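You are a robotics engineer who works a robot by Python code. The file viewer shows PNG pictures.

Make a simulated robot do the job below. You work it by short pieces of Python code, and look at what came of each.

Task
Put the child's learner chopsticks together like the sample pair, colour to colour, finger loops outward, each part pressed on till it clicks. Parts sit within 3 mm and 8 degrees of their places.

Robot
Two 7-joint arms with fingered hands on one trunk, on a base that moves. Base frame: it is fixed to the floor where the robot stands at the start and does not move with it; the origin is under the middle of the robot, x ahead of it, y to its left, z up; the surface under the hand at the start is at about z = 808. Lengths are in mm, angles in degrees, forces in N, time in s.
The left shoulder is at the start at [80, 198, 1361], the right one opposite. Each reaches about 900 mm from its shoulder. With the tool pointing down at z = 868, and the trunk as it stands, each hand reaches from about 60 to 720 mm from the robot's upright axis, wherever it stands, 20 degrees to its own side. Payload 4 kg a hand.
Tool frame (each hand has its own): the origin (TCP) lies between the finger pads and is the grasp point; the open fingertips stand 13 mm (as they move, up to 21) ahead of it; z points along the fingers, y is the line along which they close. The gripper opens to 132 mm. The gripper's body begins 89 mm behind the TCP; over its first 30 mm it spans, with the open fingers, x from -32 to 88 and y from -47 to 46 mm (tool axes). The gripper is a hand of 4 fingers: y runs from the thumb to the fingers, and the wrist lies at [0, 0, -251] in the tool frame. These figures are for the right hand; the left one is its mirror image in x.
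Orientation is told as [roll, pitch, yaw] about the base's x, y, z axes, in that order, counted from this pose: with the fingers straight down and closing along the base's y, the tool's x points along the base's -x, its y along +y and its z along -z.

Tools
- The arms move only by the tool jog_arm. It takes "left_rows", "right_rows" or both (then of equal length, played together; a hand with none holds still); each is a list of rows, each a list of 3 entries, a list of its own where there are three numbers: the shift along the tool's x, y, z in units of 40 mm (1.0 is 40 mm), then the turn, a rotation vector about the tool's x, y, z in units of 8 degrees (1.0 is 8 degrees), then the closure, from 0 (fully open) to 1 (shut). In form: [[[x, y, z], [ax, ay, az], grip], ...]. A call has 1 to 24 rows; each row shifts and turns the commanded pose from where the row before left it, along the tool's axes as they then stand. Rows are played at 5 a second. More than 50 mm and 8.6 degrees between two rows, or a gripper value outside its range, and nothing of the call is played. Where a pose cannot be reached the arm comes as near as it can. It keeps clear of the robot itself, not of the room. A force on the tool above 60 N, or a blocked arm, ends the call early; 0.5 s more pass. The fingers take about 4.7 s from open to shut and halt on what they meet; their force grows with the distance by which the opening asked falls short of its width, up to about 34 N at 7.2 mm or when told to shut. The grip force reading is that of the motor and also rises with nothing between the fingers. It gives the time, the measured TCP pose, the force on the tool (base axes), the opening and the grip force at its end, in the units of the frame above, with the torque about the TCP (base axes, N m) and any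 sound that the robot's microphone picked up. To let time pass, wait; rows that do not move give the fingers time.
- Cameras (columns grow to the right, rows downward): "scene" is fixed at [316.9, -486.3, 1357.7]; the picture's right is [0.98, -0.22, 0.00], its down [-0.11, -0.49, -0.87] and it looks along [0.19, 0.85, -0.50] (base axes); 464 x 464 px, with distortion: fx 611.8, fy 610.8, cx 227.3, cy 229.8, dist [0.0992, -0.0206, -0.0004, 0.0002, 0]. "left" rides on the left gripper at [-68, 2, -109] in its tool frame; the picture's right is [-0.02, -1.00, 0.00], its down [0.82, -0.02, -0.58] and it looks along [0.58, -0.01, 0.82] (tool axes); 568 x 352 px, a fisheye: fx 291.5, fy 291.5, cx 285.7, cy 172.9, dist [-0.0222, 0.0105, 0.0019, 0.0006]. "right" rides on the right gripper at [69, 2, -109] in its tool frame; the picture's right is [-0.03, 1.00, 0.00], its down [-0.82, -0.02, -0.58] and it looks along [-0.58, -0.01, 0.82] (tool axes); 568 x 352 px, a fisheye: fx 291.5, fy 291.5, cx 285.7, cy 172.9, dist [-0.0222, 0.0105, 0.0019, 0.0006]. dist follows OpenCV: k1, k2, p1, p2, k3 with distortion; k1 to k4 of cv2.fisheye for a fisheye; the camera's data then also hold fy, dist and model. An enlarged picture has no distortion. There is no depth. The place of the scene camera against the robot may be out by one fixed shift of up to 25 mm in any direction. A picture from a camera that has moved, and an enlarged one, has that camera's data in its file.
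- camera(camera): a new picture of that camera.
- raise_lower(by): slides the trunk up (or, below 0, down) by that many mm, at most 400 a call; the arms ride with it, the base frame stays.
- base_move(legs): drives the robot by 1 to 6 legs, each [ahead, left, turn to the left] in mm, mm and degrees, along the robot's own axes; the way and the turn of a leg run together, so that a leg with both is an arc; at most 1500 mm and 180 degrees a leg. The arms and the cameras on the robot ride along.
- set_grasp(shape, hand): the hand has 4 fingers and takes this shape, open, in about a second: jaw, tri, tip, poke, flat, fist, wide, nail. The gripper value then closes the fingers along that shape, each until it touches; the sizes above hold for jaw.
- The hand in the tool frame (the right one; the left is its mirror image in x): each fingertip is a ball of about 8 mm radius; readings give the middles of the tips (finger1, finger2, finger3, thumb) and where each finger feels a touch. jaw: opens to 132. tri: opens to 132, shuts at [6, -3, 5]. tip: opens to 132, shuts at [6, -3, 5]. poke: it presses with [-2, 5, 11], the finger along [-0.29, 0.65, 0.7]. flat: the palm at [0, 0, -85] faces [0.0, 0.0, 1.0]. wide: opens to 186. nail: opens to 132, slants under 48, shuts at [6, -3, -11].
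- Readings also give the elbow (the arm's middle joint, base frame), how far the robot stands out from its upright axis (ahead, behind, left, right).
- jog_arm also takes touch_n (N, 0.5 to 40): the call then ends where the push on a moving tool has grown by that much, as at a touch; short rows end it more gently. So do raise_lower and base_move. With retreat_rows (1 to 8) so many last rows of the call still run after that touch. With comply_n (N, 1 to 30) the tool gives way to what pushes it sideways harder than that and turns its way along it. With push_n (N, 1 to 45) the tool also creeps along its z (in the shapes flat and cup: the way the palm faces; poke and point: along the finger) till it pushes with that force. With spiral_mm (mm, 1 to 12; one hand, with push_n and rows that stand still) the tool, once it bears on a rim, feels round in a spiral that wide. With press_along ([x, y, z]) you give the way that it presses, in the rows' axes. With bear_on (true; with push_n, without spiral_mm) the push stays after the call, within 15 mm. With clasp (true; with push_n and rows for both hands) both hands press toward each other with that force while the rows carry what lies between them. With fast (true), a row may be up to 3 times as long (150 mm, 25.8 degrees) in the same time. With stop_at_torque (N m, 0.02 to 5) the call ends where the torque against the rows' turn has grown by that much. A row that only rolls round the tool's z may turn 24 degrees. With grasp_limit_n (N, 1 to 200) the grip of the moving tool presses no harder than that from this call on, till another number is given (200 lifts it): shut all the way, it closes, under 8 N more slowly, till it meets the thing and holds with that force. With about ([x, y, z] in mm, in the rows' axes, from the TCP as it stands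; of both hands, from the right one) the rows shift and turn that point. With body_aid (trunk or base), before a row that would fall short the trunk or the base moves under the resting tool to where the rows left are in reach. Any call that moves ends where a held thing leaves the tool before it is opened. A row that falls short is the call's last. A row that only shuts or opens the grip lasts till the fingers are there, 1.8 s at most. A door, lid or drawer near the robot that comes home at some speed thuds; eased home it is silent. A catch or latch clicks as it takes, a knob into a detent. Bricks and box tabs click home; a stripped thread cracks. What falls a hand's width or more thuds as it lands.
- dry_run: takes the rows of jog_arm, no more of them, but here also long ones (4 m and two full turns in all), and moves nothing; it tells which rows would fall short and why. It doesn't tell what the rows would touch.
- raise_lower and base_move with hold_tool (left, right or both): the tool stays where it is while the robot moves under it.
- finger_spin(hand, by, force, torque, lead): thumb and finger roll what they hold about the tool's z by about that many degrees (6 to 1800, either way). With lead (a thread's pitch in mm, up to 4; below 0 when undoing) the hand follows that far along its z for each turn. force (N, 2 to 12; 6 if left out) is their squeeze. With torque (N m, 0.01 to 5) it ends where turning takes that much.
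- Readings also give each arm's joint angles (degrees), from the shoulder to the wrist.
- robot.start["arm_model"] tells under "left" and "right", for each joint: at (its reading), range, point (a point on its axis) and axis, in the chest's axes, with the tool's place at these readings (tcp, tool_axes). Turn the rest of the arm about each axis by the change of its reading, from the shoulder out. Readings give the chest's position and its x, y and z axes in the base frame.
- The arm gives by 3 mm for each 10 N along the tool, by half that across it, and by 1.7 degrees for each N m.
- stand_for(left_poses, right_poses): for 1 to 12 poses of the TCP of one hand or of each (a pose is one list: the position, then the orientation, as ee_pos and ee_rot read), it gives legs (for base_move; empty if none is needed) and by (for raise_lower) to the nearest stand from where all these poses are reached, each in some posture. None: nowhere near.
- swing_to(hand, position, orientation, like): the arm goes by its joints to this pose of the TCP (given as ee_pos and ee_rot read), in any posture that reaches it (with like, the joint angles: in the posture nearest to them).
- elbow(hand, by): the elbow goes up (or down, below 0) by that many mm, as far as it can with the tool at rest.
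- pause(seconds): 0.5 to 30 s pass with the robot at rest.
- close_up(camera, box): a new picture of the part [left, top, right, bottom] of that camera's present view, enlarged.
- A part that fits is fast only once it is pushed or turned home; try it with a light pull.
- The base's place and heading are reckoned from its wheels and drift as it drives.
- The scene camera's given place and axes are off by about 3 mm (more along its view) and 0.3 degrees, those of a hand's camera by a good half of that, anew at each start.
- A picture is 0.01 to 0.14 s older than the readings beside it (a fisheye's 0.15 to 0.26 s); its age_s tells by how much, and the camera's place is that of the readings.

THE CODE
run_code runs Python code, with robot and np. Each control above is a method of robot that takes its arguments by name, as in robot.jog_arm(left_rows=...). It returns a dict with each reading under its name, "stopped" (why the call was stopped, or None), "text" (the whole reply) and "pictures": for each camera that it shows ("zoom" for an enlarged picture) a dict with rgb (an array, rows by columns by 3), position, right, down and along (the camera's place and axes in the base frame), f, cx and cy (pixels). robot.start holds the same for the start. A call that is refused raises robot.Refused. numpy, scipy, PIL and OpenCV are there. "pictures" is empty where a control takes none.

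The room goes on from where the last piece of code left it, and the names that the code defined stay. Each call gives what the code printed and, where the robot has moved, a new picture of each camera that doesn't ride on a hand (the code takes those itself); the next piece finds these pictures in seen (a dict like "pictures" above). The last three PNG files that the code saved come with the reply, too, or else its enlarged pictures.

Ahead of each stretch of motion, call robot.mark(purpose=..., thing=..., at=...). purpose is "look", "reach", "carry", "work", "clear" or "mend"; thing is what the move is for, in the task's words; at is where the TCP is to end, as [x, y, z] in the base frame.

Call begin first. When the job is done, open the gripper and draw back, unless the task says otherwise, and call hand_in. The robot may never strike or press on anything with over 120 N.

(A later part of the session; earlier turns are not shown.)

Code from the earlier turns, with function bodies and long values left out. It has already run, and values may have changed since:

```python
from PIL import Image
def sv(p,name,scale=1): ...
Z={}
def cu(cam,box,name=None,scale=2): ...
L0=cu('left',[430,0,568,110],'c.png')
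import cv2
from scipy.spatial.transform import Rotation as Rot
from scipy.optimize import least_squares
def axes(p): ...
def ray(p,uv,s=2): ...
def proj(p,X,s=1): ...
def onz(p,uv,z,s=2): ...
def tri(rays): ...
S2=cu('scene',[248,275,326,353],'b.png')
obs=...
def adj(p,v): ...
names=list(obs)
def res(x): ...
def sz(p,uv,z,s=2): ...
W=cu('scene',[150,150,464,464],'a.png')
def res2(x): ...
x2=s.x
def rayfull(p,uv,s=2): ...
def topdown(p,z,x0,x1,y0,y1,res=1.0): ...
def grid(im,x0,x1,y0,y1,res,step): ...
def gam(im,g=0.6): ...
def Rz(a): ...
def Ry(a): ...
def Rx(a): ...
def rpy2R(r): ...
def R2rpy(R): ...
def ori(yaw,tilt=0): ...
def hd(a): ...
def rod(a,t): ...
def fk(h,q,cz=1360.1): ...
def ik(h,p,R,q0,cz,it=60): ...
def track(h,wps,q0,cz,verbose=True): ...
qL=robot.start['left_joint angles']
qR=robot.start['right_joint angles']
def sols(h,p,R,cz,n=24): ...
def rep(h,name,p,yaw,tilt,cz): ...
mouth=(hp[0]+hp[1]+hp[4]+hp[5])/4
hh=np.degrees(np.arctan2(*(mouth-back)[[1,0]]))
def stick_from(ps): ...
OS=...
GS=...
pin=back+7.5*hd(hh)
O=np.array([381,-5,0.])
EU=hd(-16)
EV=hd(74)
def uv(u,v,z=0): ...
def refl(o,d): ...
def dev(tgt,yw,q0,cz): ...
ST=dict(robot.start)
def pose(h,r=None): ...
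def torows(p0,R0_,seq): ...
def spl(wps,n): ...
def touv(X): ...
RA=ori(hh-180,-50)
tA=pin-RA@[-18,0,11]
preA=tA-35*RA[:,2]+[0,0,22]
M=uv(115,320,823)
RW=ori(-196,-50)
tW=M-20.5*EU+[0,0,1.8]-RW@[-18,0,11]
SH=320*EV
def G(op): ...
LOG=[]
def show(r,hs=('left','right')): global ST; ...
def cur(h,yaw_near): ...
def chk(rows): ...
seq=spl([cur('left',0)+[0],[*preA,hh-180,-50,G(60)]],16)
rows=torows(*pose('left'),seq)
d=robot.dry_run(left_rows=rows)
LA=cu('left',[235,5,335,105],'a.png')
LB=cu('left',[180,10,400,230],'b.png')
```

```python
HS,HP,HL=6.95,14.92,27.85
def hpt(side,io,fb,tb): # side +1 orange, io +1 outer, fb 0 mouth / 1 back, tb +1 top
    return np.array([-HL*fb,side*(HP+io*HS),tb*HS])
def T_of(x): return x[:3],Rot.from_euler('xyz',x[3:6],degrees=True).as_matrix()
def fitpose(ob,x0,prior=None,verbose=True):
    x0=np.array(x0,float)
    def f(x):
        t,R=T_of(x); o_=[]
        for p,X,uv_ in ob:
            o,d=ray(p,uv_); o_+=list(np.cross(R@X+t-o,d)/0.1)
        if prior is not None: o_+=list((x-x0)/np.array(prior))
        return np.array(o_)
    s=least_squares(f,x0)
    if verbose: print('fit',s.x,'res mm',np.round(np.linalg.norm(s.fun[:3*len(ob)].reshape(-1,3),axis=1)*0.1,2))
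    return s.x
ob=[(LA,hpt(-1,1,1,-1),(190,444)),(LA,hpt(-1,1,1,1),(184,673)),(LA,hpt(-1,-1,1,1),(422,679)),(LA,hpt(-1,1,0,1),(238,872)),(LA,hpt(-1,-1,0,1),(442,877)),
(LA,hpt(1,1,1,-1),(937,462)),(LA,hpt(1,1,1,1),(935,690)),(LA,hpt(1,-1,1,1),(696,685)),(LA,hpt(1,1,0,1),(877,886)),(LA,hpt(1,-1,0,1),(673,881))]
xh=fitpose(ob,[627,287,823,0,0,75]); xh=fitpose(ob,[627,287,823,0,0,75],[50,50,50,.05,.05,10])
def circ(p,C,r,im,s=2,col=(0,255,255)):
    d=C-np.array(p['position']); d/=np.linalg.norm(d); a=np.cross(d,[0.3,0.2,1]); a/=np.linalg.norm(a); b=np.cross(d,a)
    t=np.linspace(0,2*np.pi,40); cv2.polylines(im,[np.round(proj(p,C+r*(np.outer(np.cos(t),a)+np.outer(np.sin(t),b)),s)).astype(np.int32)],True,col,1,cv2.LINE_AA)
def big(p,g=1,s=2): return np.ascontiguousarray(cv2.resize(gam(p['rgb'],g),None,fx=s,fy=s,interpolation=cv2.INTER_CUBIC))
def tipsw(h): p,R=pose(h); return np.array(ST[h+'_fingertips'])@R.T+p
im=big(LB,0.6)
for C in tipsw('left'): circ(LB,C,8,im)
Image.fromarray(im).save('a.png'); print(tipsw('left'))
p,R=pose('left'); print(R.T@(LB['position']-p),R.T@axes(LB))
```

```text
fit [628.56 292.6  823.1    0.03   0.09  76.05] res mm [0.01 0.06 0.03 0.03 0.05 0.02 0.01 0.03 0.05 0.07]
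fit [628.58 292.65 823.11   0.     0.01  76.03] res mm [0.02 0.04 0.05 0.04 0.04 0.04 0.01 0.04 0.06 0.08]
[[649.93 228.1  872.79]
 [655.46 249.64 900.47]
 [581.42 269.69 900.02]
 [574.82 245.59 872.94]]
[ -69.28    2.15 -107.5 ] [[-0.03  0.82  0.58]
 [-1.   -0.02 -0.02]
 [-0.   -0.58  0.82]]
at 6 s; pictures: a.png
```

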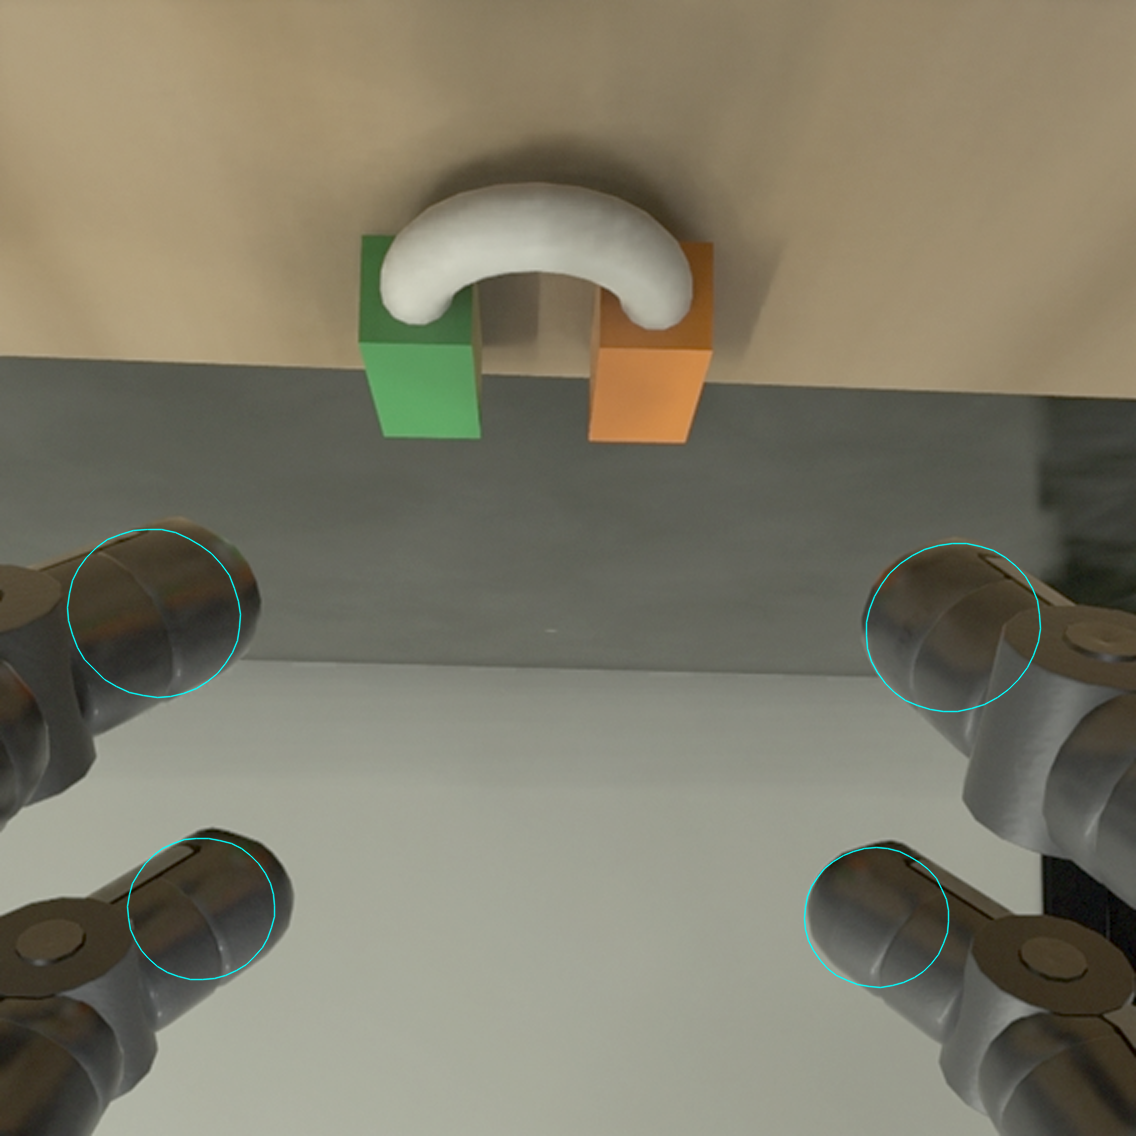

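```python
for n,uv_ in {'h1':(877,886),'h2':(673,881),'h3':(696,685),'h4':(935,690),'h5':(442,877),'h7':(184,673),'h8':(422,679)}.items():
    obs[n]=[o_ for o_ in obs[n] if o_[1] is not LA]+[('l',LA,uv_)]
def adjc(p,v): # error in the camera's own axes
    A=axes(p); return adj(p,np.r_[A@v[:3],A@v[3:6]])
def res3(x):
    C={'s':x[:6],'r':x[6:12],'l':x[12:18]}; out=[]; cache={}
    for i,n in enumerate(names):
        X=x[18+3*i:21+3*i]
        for c,p,uv_ in obs[n]:
            if id(p) not in cache: cache[id(p)]=adj(p,C[c]) if c=='s' else adjc(p,C[c])
            o,d=ray(cache[id(p)],uv_); out+=list(np.cross(X-o,d)/(1.0 if p is L0 else 0.2))
    out+=list(x[:3]/15)+list(x[3:6]/0.25)+list(x[6:9]/1.5)+list(x[9:12]/0.18)+list(x[12:15]/1.5)+list(x[15:18]/0.18)
    P={n:x[18+3*i:21+3*i] for i,n in enumerate(names)}
    for grp in (['A','B','C','D'],[n for n in names if n[0] in 'OGh']):
        zz=np.array([P[n][2] for n in grp]); out+=list((zz-zz.mean())/0.2)
    return np.array(out)
s=least_squares(res3,x2); x3=s.x
print(x3[:18].reshape(3,6),np.sqrt(np.mean(s.fun**2)))
P3={n:x3[18+3*i:21+3*i] for i,n in enumerate(names)}
for n in ['O1','G2','h1','h4','h7','A','B','C','D']: print(n,P3[n])
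print(np.linalg.norm(P3['O1']-P3['G2']),np.linalg.norm(P3['h4']-P3['h7']))
pr=robot.camera(camera='right')['pictures']['right']; print({k:v for k,v in pr.items() if k!='rgb'})
for h in ('left','right'):
    for r in [robot.start]+LOG: print(h,fk(h,r[h+'_joint angles'],r['chest position'][2])[0],r[h+'_ee_pos'],r['trunk travel left (down, up)'])
```

```text
[[-14.64  -3.   -14.12   0.06  -0.17  -0.03]
 [  0.93   0.94  -0.01   0.2    0.17  -0.11]
 [ -1.59  -0.25  -1.85  -0.05  -0.13   0.01]] 0.44479669428472474
O1 [479.52  60.81 830.58]
G2 [521.45  48.64 830.51]
h1 [608.68 294.83 830.57]
h4 [601.96 268.09 830.49]
h7 [644.2  257.2  830.53]
A [396.51   4.77 816.53]
B [427.16 110.52 816.63]
C [660.69  42.13 816.75]
D [629.53 -63.07 816.59]
43.66049584913007 43.62543573695355
{'position': array([ 244.4,  -64.1, 1030.7]), 'right': array([ 0.03,  1.  , -0.  ]), 'down': array([ 0.82, -0.02,  0.58]), 'along': array([ 0.58, -0.02, -0.82]), 'f': 291.5, 'cx': 285.7, 'cy': 172.9, 'fy': 291.5, 'dist': array([-0.02,  0.01,  0.  ,  0.  ]), 'model': 'fisheye', 'age_s': 0.166}
left [ 404.76  341.96 1020.27] [405.2, 341.3, 1020.6] [-771.0, 69.0]
left [405.29 341.88 921.69] [405.2, 341.8, 922.1] [-671.0, 169.0]
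left [614.68 244.86 891.04] [614.4, 244.1, 889.9] [-675.0, 165.0]
right [ 311.01  -64.57 1020.1 ] [312.2, -64.2, 1020.6] [-771.0, 69.0]
right [311.47 -64.03 921.32] [312.0, -64.9, 920.8] [-671.0, 169.0]
right [310.73 -64.17 921.65] [311.8, -64.8, 921.4] [-675.0, 165.0]
at 6 s; pictures: none, as the robot has not moved
```

```python
SC=x3[:6].copy(); CR=x3[6:12].copy(); CL=x3[12:18].copy()
def line(h,p1,R1_,g0,g1,n,ease=True,start=None):
    p0,R0_=start or pose(h); rv=Rot.from_matrix(R0_.T@R1_).as_rotvec(); seq=[]
    for i in range(1,n+1):
        t=i/n; s=1-(1-t)**1.6 if ease else t
        seq.append((p0+(p1-p0)*s,R0_@Rot.from_rotvec(rv*s).as_matrix(),g0+(g1-g0)*t))
    return torows(p0,R0_,seq)
hh=76.0
pin=xh[:3]-20.5*hd(hh)+0.8*hd(hh-90); pin[2]=825.3
RA=ori(hh-180,-50); tA=pin-RA@[-18,0,5.2]; print(tA)
robot.mark(purpose='reach',thing='hinge of the chopsticks',at=[float(v) for v in tA])
rows=line('left',tA,RA,G(60),G(52),9); chk(rows)
show(robot.jog_arm(left_rows=rows,touch_n=4),['left'])
LC=cu('left',[195,30,375,210]); im=big(LC,0.7)
for C in tipsw('left'): circ(LC,C,8,im)
Image.fromarray(im).save('a.png'); print(tipsw('left'))
p,R=pose('left'); print(R.T@(LC['position']-p))
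```

```text
[626.23 279.92 842.43]
n 9 max step 10.4 mm 0.1 deg
t 8.9 stopped None chest [2.1, -0.8, 1261.5]
  left [628.0, 279.6, 842.6] [0.0, 50.1, -104.3] F [-0.7, 0.3, 2.2] T [-0.02, -0.06, -0.01] op 51.6 gf 0.0
    tips [[-17.7, 33.0, 4.4], [17.7, 34.1, 4.9], [17.7, -34.1, 3.8], [-17.4, -34.2, 4.4]] q [-11.9, 15.5, 39.4, 36.6, -15.5, -108.2, 32.0]
  * left_touch [[-23.2, 33.6, 14.3], None, None, None]
  * left joints allow a turn about the tool's z of [210.0, -140.0]
[[658.01 263.72 826.2 ]
 [664.78 285.82 853.04]
 [598.48 301.85 853.74]
 [592.94 280.5  826.43]]
[ -69.54    1.03 -108.58]
at 9 s; pictures: scene, a.png
```

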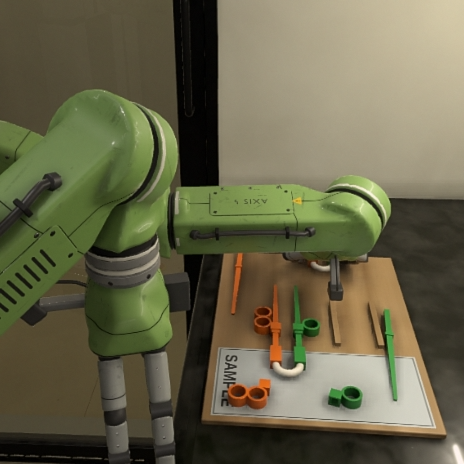

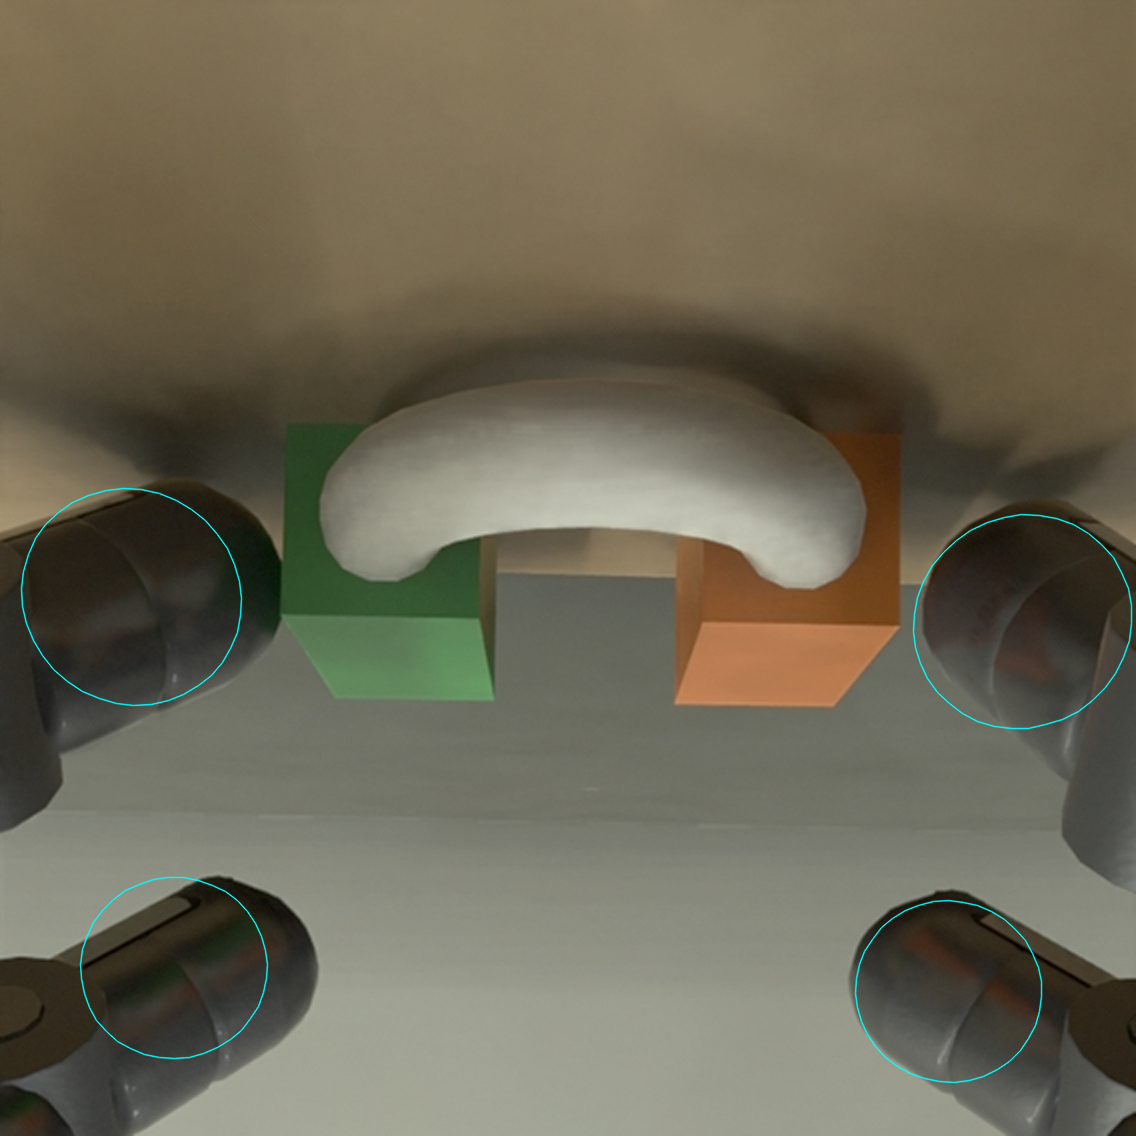

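```python
def rel(h,d,g,rv=(0,0,0),n=1):
    R=pose(h)[1]; return [[[float(v) for v in R.T@np.array(d,float)/40/n],[float(v) for v in R.T@np.array(rv,float)/8/n],float(g)] for i in range(n)]
rows=rel('left',0.8*EU+[0,0,0.4],G(48))+rel('left',[0,0,0],1.0)
show(robot.jog_arm(left_rows=rows),['left'])
LC=cu('left',[195,30,375,210]); im=big(LC,0.7)
for C in tipsw('left'): circ(LC,C,8,im)
Image.fromarray(im).save('a.png'); print(tipsw('left'))
p,R=pose('left'); print(R.T@(LC['position']-p))
sv(robot.camera(camera='left')['pictures']['left'],'b.png',2)
```

```text
t 10.0 stopped None chest [2.0, -0.8, 1261.5]
  left [628.3, 279.5, 842.4] [0.1, 50.1, -103.8] F [-0.4, -0.1, 1.0] T [0.0, -0.03, -0.04] op 32.7 gf 15.0
    tips [[-17.5, 27.3, 5.8], [18.1, 5.6, -1.2], [18.0, -5.8, -1.7], [-18.5, -27.3, 4.6]] q [-11.9, 16.1, 39.1, 36.1, -15.3, -108.4, 32.7]
  * left_touch [[-18.7, 22.6, 5.0], None, None, [-17.5, -21.8, 4.7]]
  * left joints allow a turn about the tool's z of [210.0, -140.0]
[[653.2  266.37 825.28]
 [636.28 288.54 857.06]
 [625.11 290.84 857.29]
 [599.82 277.95 825.23]]
[ -68.16    1.85 -108.64]
at 10 s; pictures: scene, a.png, b.png
```

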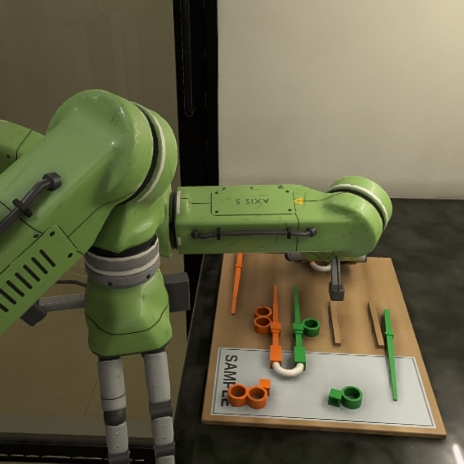

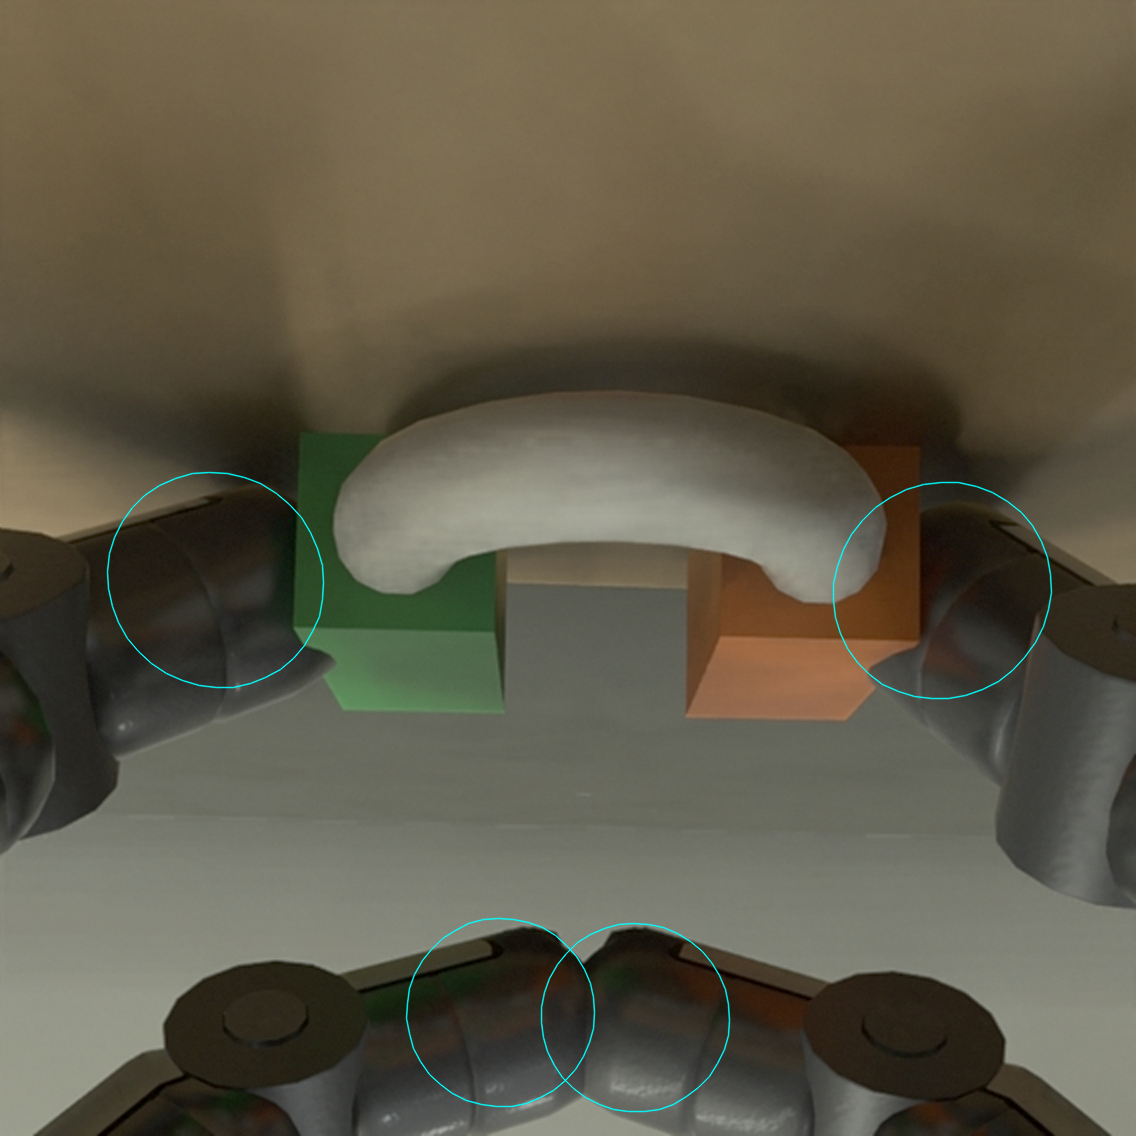

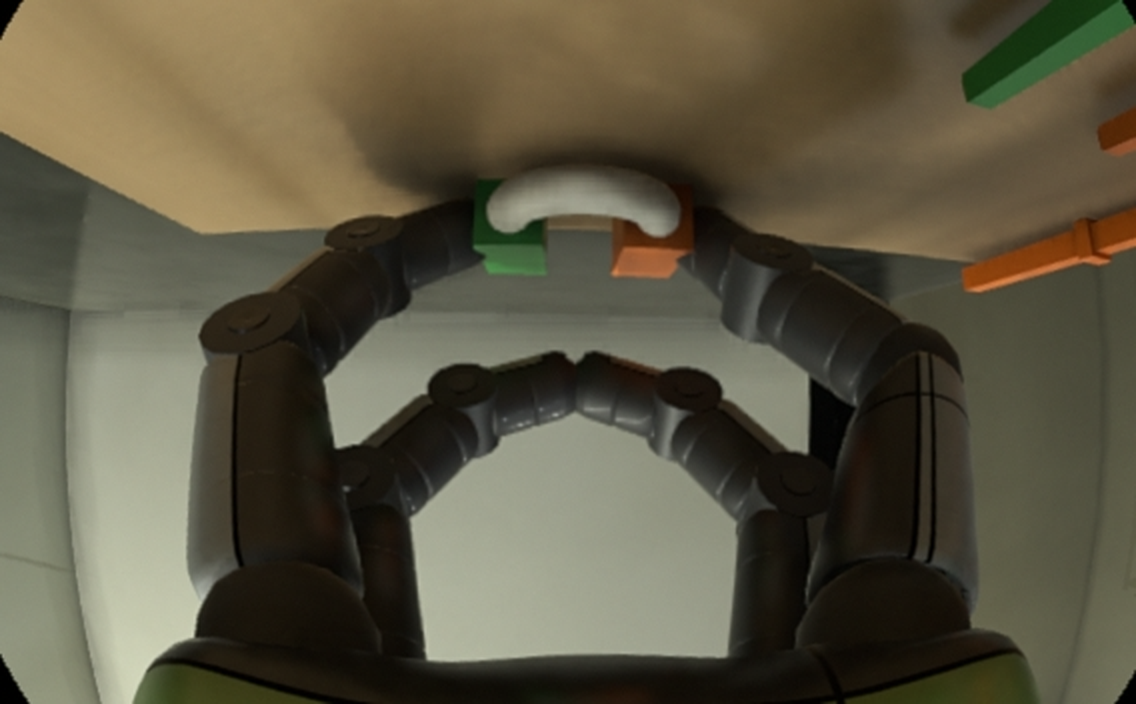

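```python
pl=robot.camera(camera='left')['pictures']['left']
p,R=pose('left')
def ontoolx(pic,uv_,x):
    o,d=rayfull(pic,uv_); o=R.T@(o-p); d=R.T@d; return o+d*(x-o[0])/d[0]
for n,uv_,x_ in [('up distal',(458,381),9),('up distal',(688,385),9),('up mid',(355,468),8),('up mid',(795,475),8),('lo distal',(365,232),-27),('lo distal',(770,250),-27),('lo mid',(248,322),-28)]:
    print(n,ontoolx(pl,uv_,x_))
ob=[(LC,hpt(-1,1,1,-1),(301,433)),(LC,hpt(-1,1,1,1),(294,626)),(LC,hpt(-1,-1,1,1),(494,631)),(LC,hpt(-1,1,0,1),(344,709)),(LC,hpt(-1,-1,0,1),(504,713)),
(LC,hpt(1,1,1,-1),(920,447)),(LC,hpt(1,1,1,1),(919,641)),(LC,hpt(1,-1,1,1),(720,636)),(LC,hpt(1,1,0,1),(846,721)),(LC,hpt(1,-1,0,1),(686,717))]
xh=fitpose(ob,[627,287,823,0,0,75])
t,Rh=T_of(xh); print('tips in hinge frame',(tipsw('left')-t)@Rh)
HG=(R.T@(t-p),R.T@Rh)
print(HG)
cu('scene',[290,235,365,310],'a.png')
```

```text
up distal [  9.    23.97 -12.89]
up distal [  9.   -25.24 -12.8 ]
up mid [  8.    39.22 -40.38]
up mid [  8.   -41.49 -40.54]
lo distal [-27.    37.97 -15.77]
lo distal [-27.   -34.07 -19.85]
lo mid [-28.    46.1  -47.34]
fit [629.12 291.4  824.14   0.02  -0.08  76.22] res mm [0.04 0.   0.05 0.02 0.01 0.08 0.02 0.08 0.04 0.07]
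tips in hinge frame [[-18.57 -29.34   1.18]
 [ -1.02  -7.63  32.93]
 [ -1.45   3.78  33.16]
 [-20.04  25.26   1.11]]
(array([-6.47, -2.08, 20.72]), array([[ 0.64,  0.  ,  0.77],
       [-0.  , -1.  ,  0.  ],
       [ 0.77, -0.  , -0.64]]))
at 10 s; pictures: a.png
```

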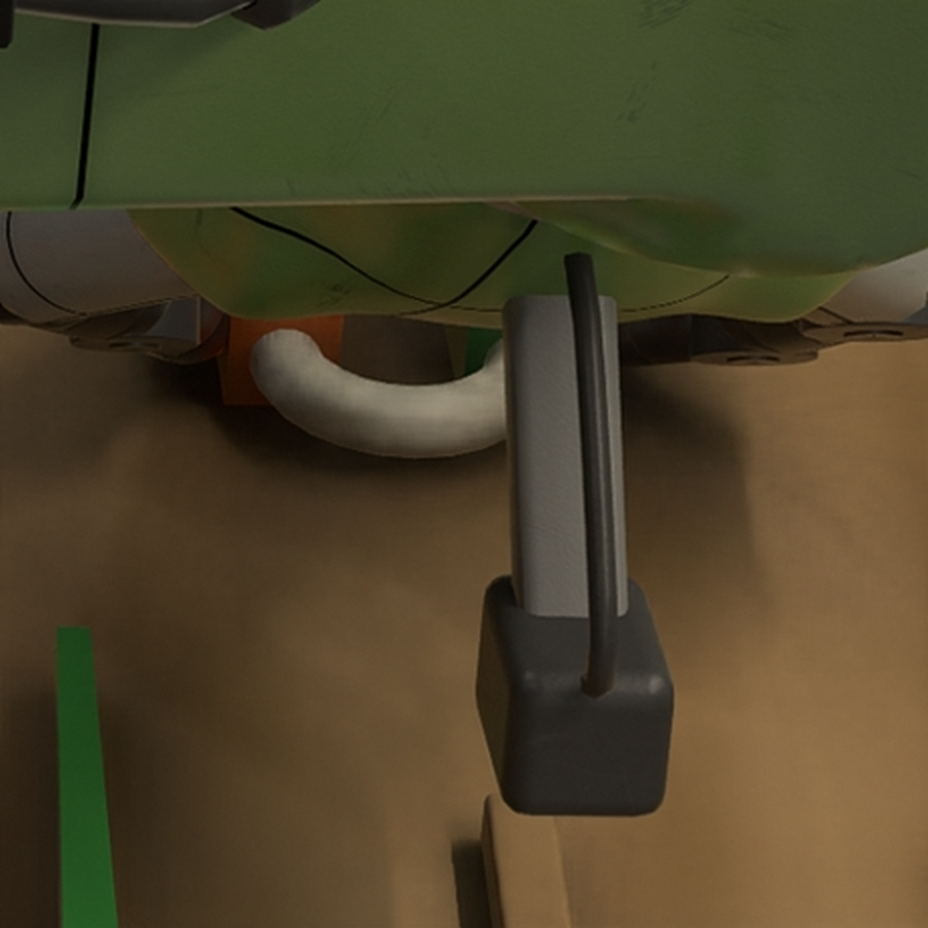

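```python
def hinge_tcp(M,head):
    Rh=Rz(head); R=Rh@HG[1].T; return M-R@HG[0],R
M=uv(112,320,824.1); tW,RW=hinge_tcp(M,-16); print(tW,R2rpy(RW))
hov=tW+105*EV-SH+[0,0,45]
robot.mark(purpose='carry',thing='hinge of the chopsticks',at=[float(v) for v in hov+SH])
c=cur('left',-104)
seq=spl([c+[1],[c[0]-1,c[1]-3,c[2]+14,c[3]-1,c[4],1],[c[0]-15,c[1]-28,c[2]+42,c[3]-12,c[4],1],[*hov,-196,-50,1]],14)
seq=[(np.array(c[:3])+[0,0,6],pose('left')[1],1)]+seq
rows=torows(*pose('left'),seq); chk(rows)
d=robot.dry_run(left_rows=rows); print(d['text'])
if 'fall short' not in d['text']:
    show(robot.jog_arm(left_rows=rows),['left'])
    LC2=cu('left',[195,30,375,210],'a.png')
    sv(robot.camera(camera='left')['pictures']['left'],'b.png',2)
    print(ST['stands out'])
```

```text
[565.04 273.01 842.38] [  0.13  50.02 164.  ]
n 15 max step 24.3 mm 7.6 deg
every row is in reach
left fingertips at the last pose, as now bent (base frame): [[490.0, 42.0, 870.0], [514.0, 57.0, 902.0], [517.0, 69.0, 902.0], [505.0, 94.0, 870.0]]
t 13.6 stopped None chest [0.9, -0.4, 1261.2]
  left [503.6, 67.4, 887.9] [-0.1, 50.0, 163.6] F [-0.9, -0.6, 0.2] T [0.0, 0.0, 0.01] op 31.6 gf 15.1
    tips [[-17.5, 27.3, 5.8], [18.1, 5.6, -1.2], [18.0, -5.8, -1.7], [-18.5, -27.0, 5.2]] q [-18.1, -47.5, 60.4, 94.5, 16.7, -67.4, -69.6]
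  * left_touch [[-19.2, 21.5, 4.9], None, None, [-18.6, -21.8, 5.0]]
  * left joints allow a turn about the tool's z of [100.0, -240.0]
[529.0, 275.0, 305.0, 348.0]
at 14 s; pictures: scene, a.png, b.png
```

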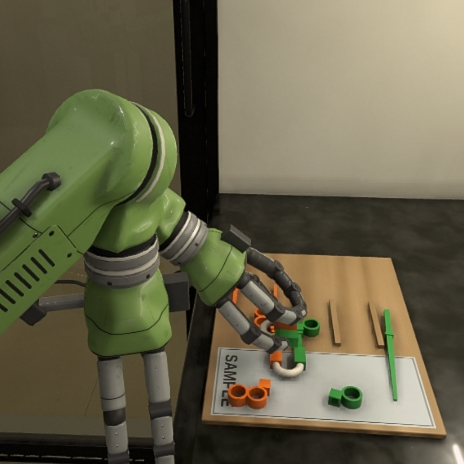

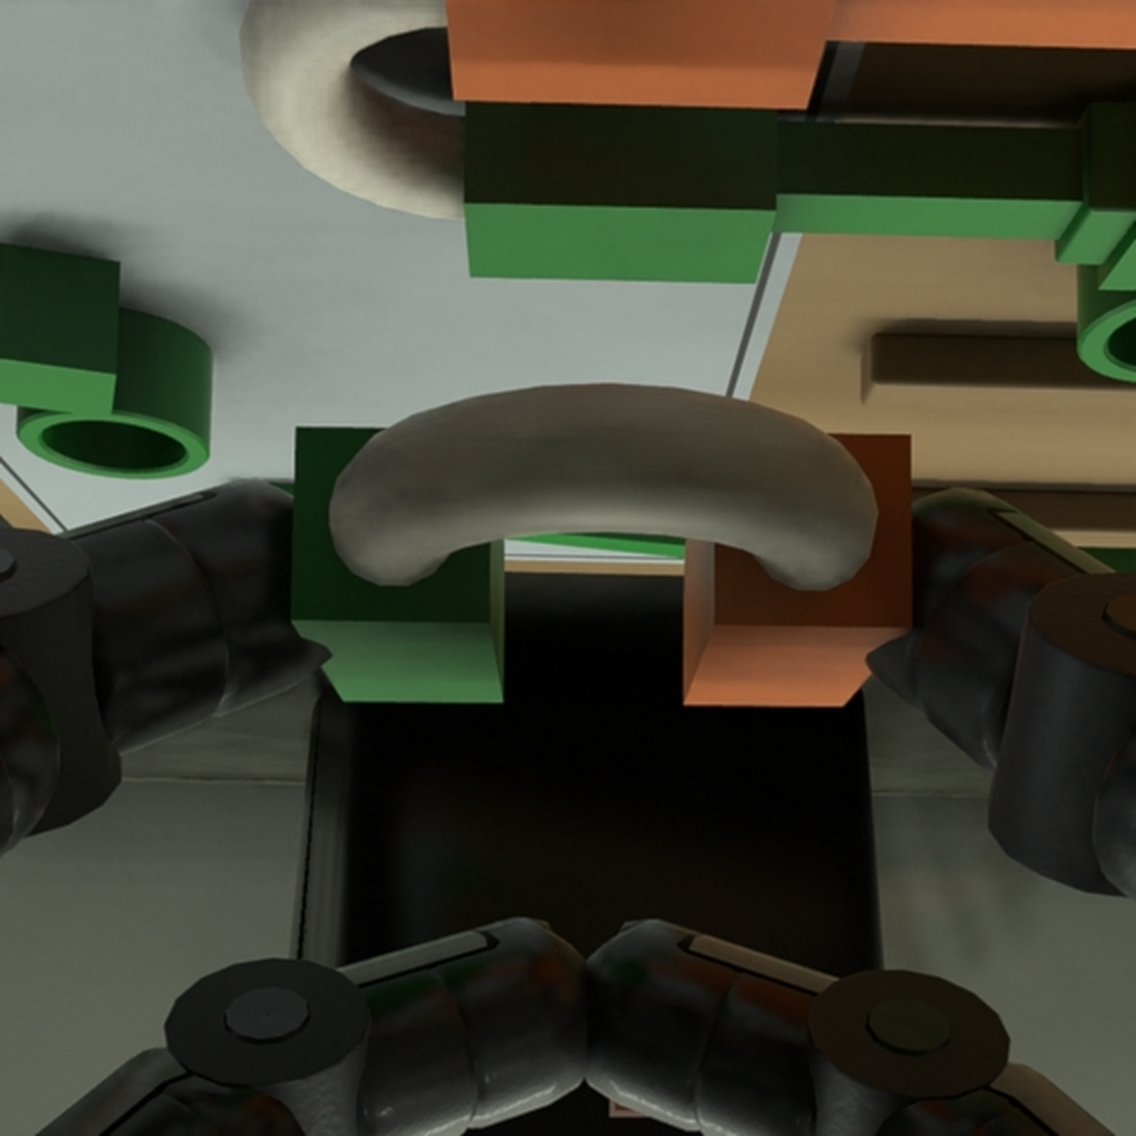

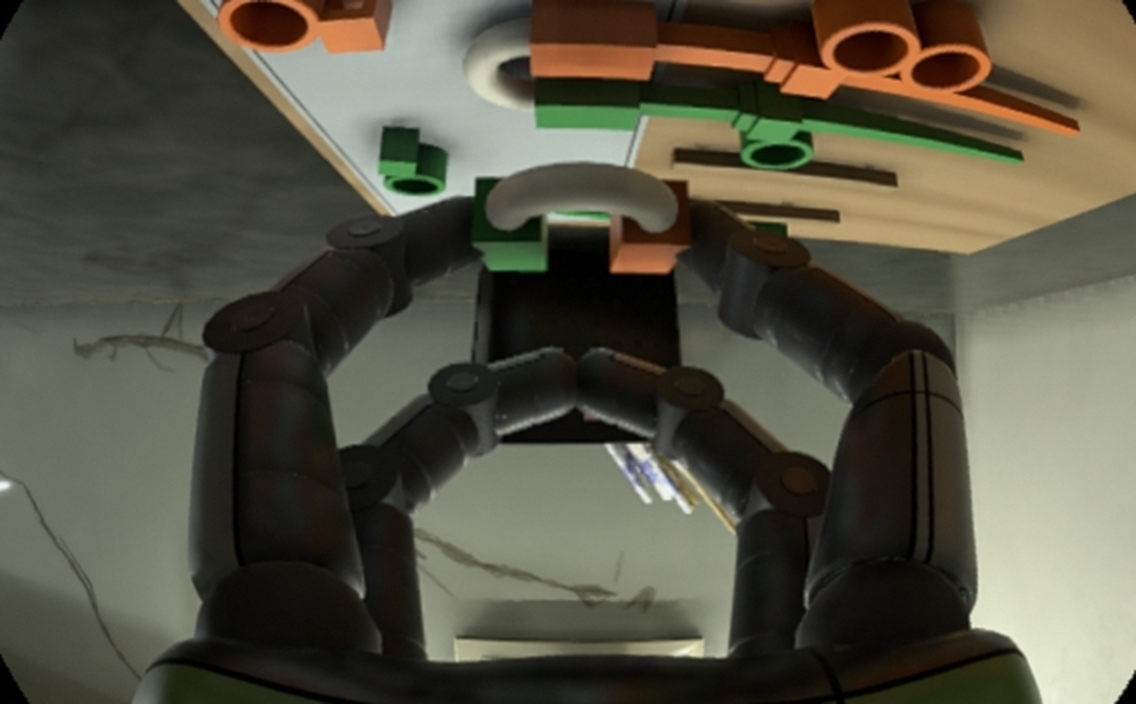

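```python
LS1=cu('left',[310,0,430,100],'a.png')
LS2=cu('left',[100,0,240,110],'b.png')
show(robot.base_move(legs=[[float(SH[0]),float(SH[1]),0]]))
print(ST['robot x, y, heading'],ST['stands out'])
pr=robot.camera(camera='right')['pictures']['right']; Image.fromarray(big(pr,0.7)).save('c.png')
```

```text
t 15.9 stopped None chest [87.4, 304.1, 1261.4]
  left [591.2, 370.1, 888.6] [-0.3, 50.0, 163.4] F [-0.6, -0.4, -0.5] T [0.02, 0.03, -0.02] op 31.6 gf 14.7
    tips [[-17.5, 27.3, 5.8], [18.1, 5.6, -1.2], [18.0, -5.8, -1.7], [-18.5, -27.0, 5.2]] q [-18.0, -47.4, 60.4, 94.4, 16.8, -67.4, -69.7]
  right [397.3, 238.0, 921.1] [0.1, 0.1, -0.2] F [0.2, 0.8, -0.1] T [0.01, -0.03, 0.01] op 131.9 gf 0.1
    tips [[18.3, 73.1, 4.5], [-18.1, 73.9, 4.7], [-18.2, -73.7, 4.7], [17.9, -73.7, 5.2]] q [-29.8, -60.4, 95.2, 83.1, 106.0, 163.7, 45.8]
  * left_touch [[-18.6, 21.9, 4.1], None, None, [-19.3, -21.8, 4.7]]
[84.6, 309.3, -0.1] [529.0, 275.0, 303.0, 351.0]
at 16 s; pictures: scene, a.png, b.png, c.png
```

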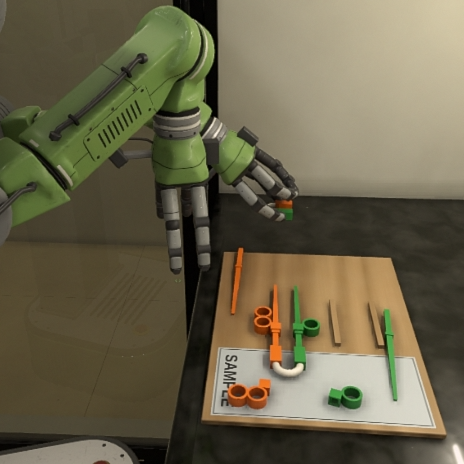

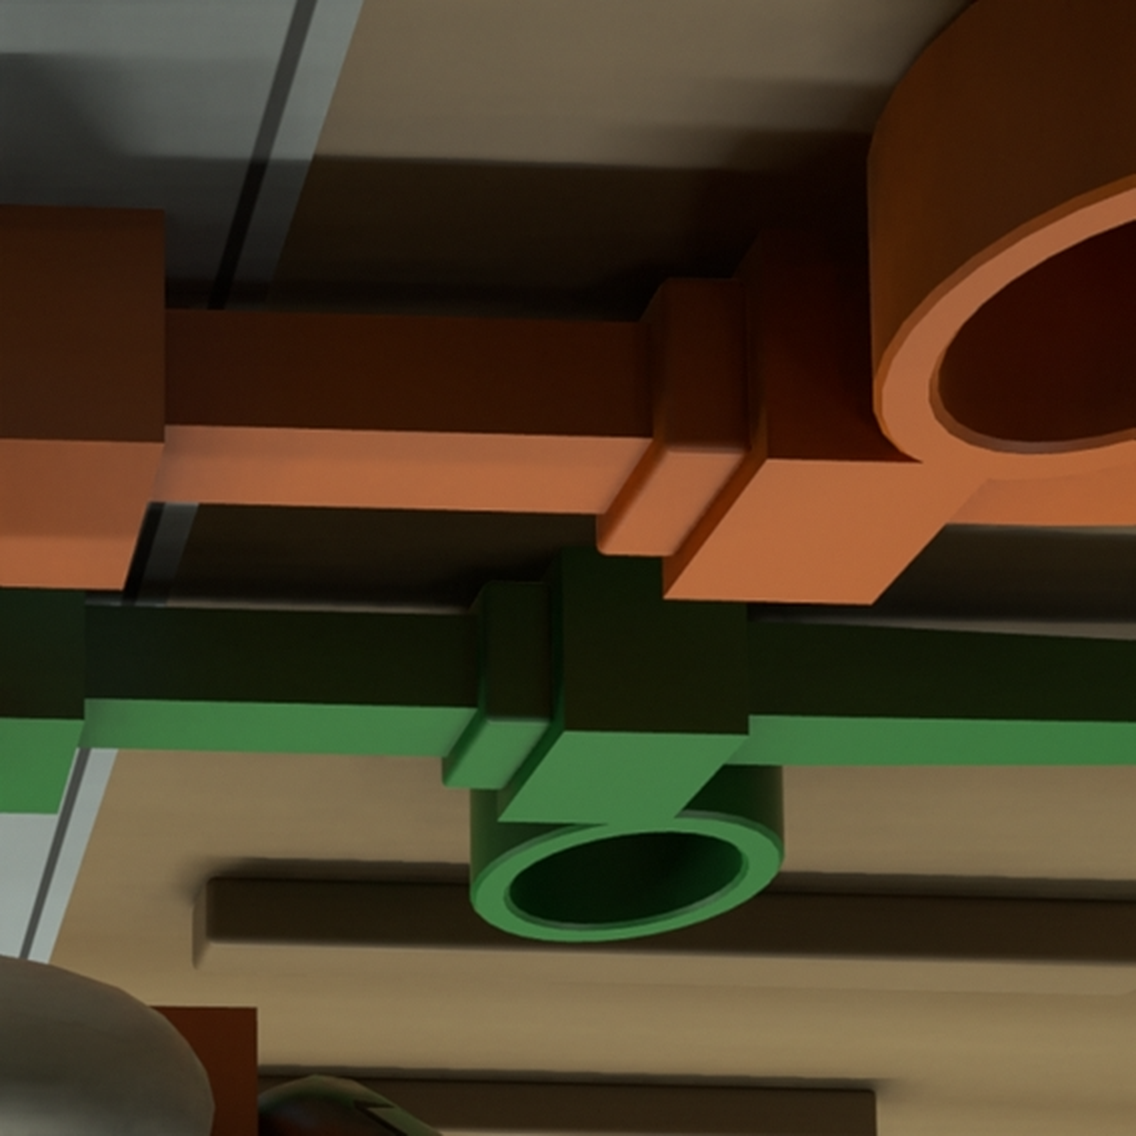

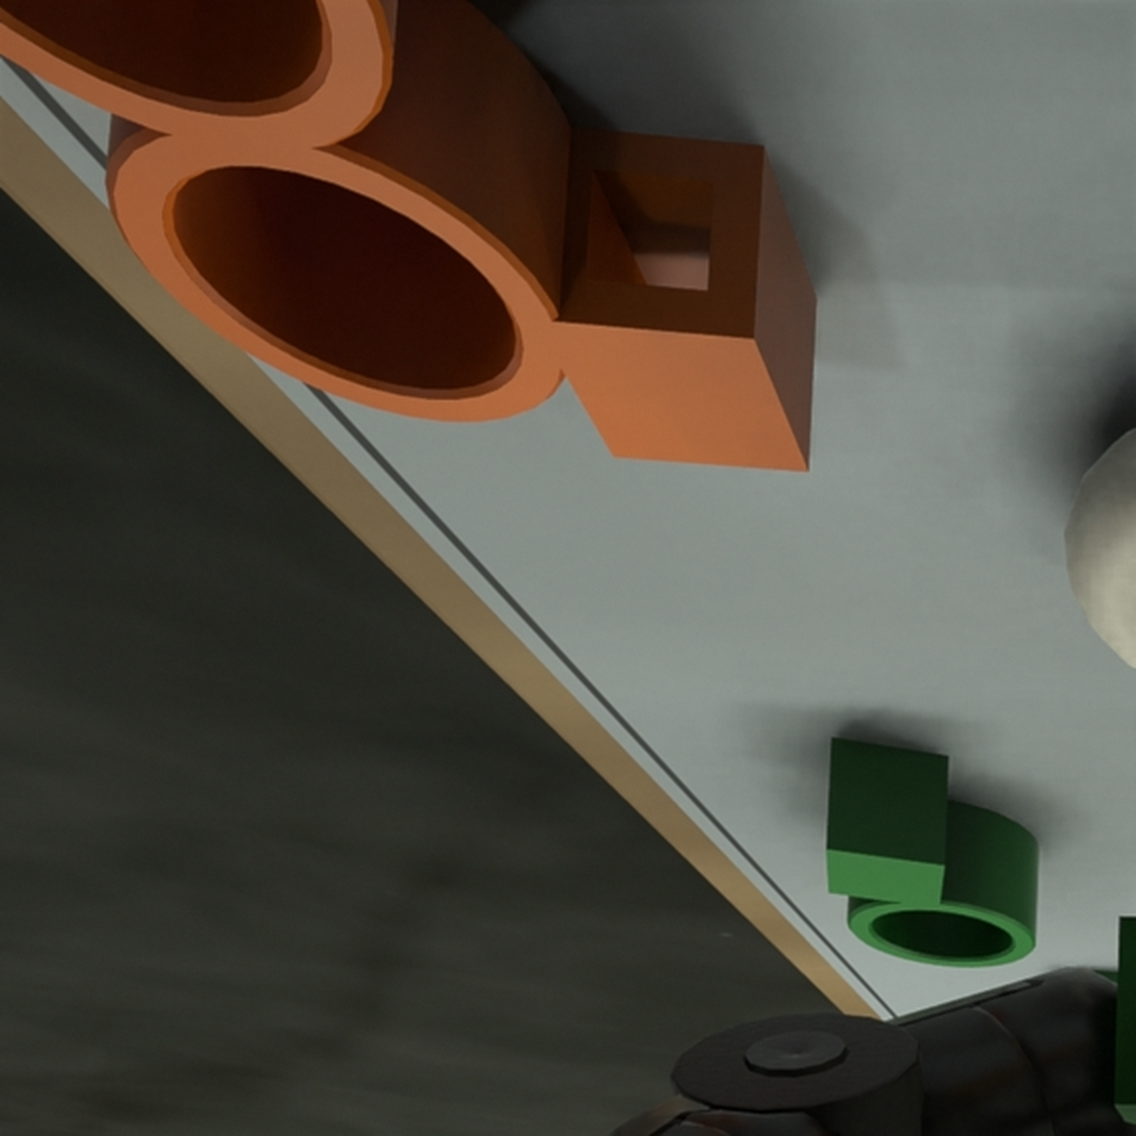

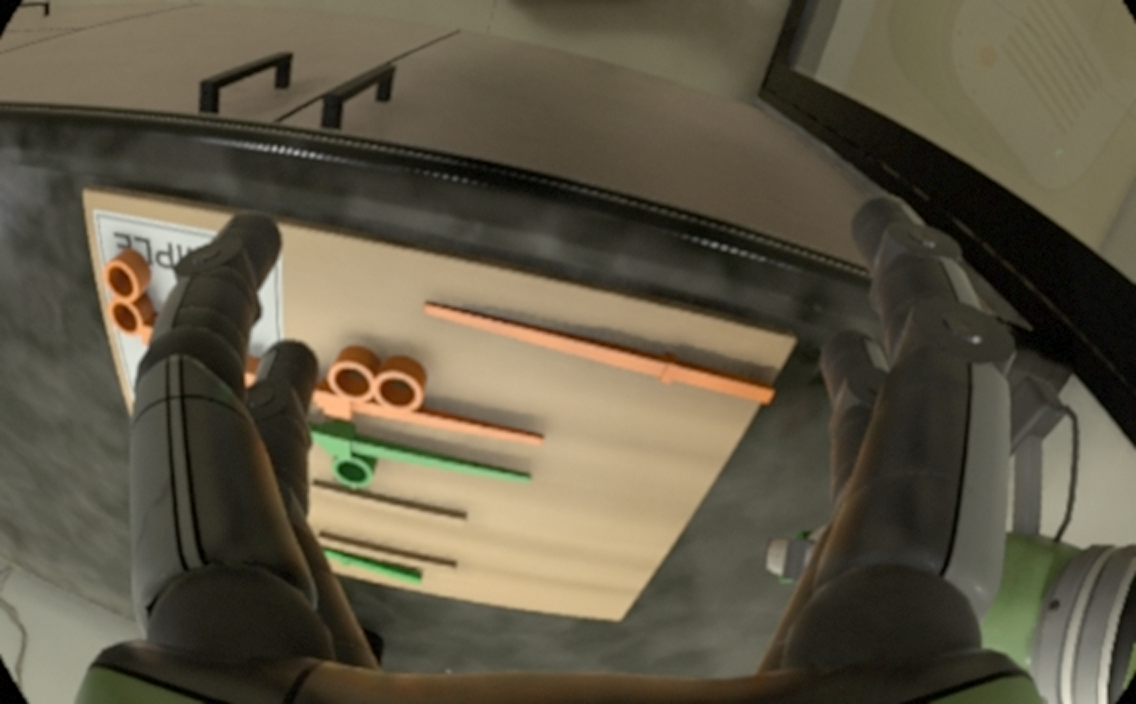

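```python
RA1=cu('right',[315,150,395,230],'a.png')
RA2=cu('right',[200,140,300,250],'b.png')
SB=cu('scene',[250,170,310,230],'c.png')
print(SB['position'])
```

```text
[ 316.9 -486.3 1357.7]
at 16 s; pictures: a.png, b.png, c.png
```

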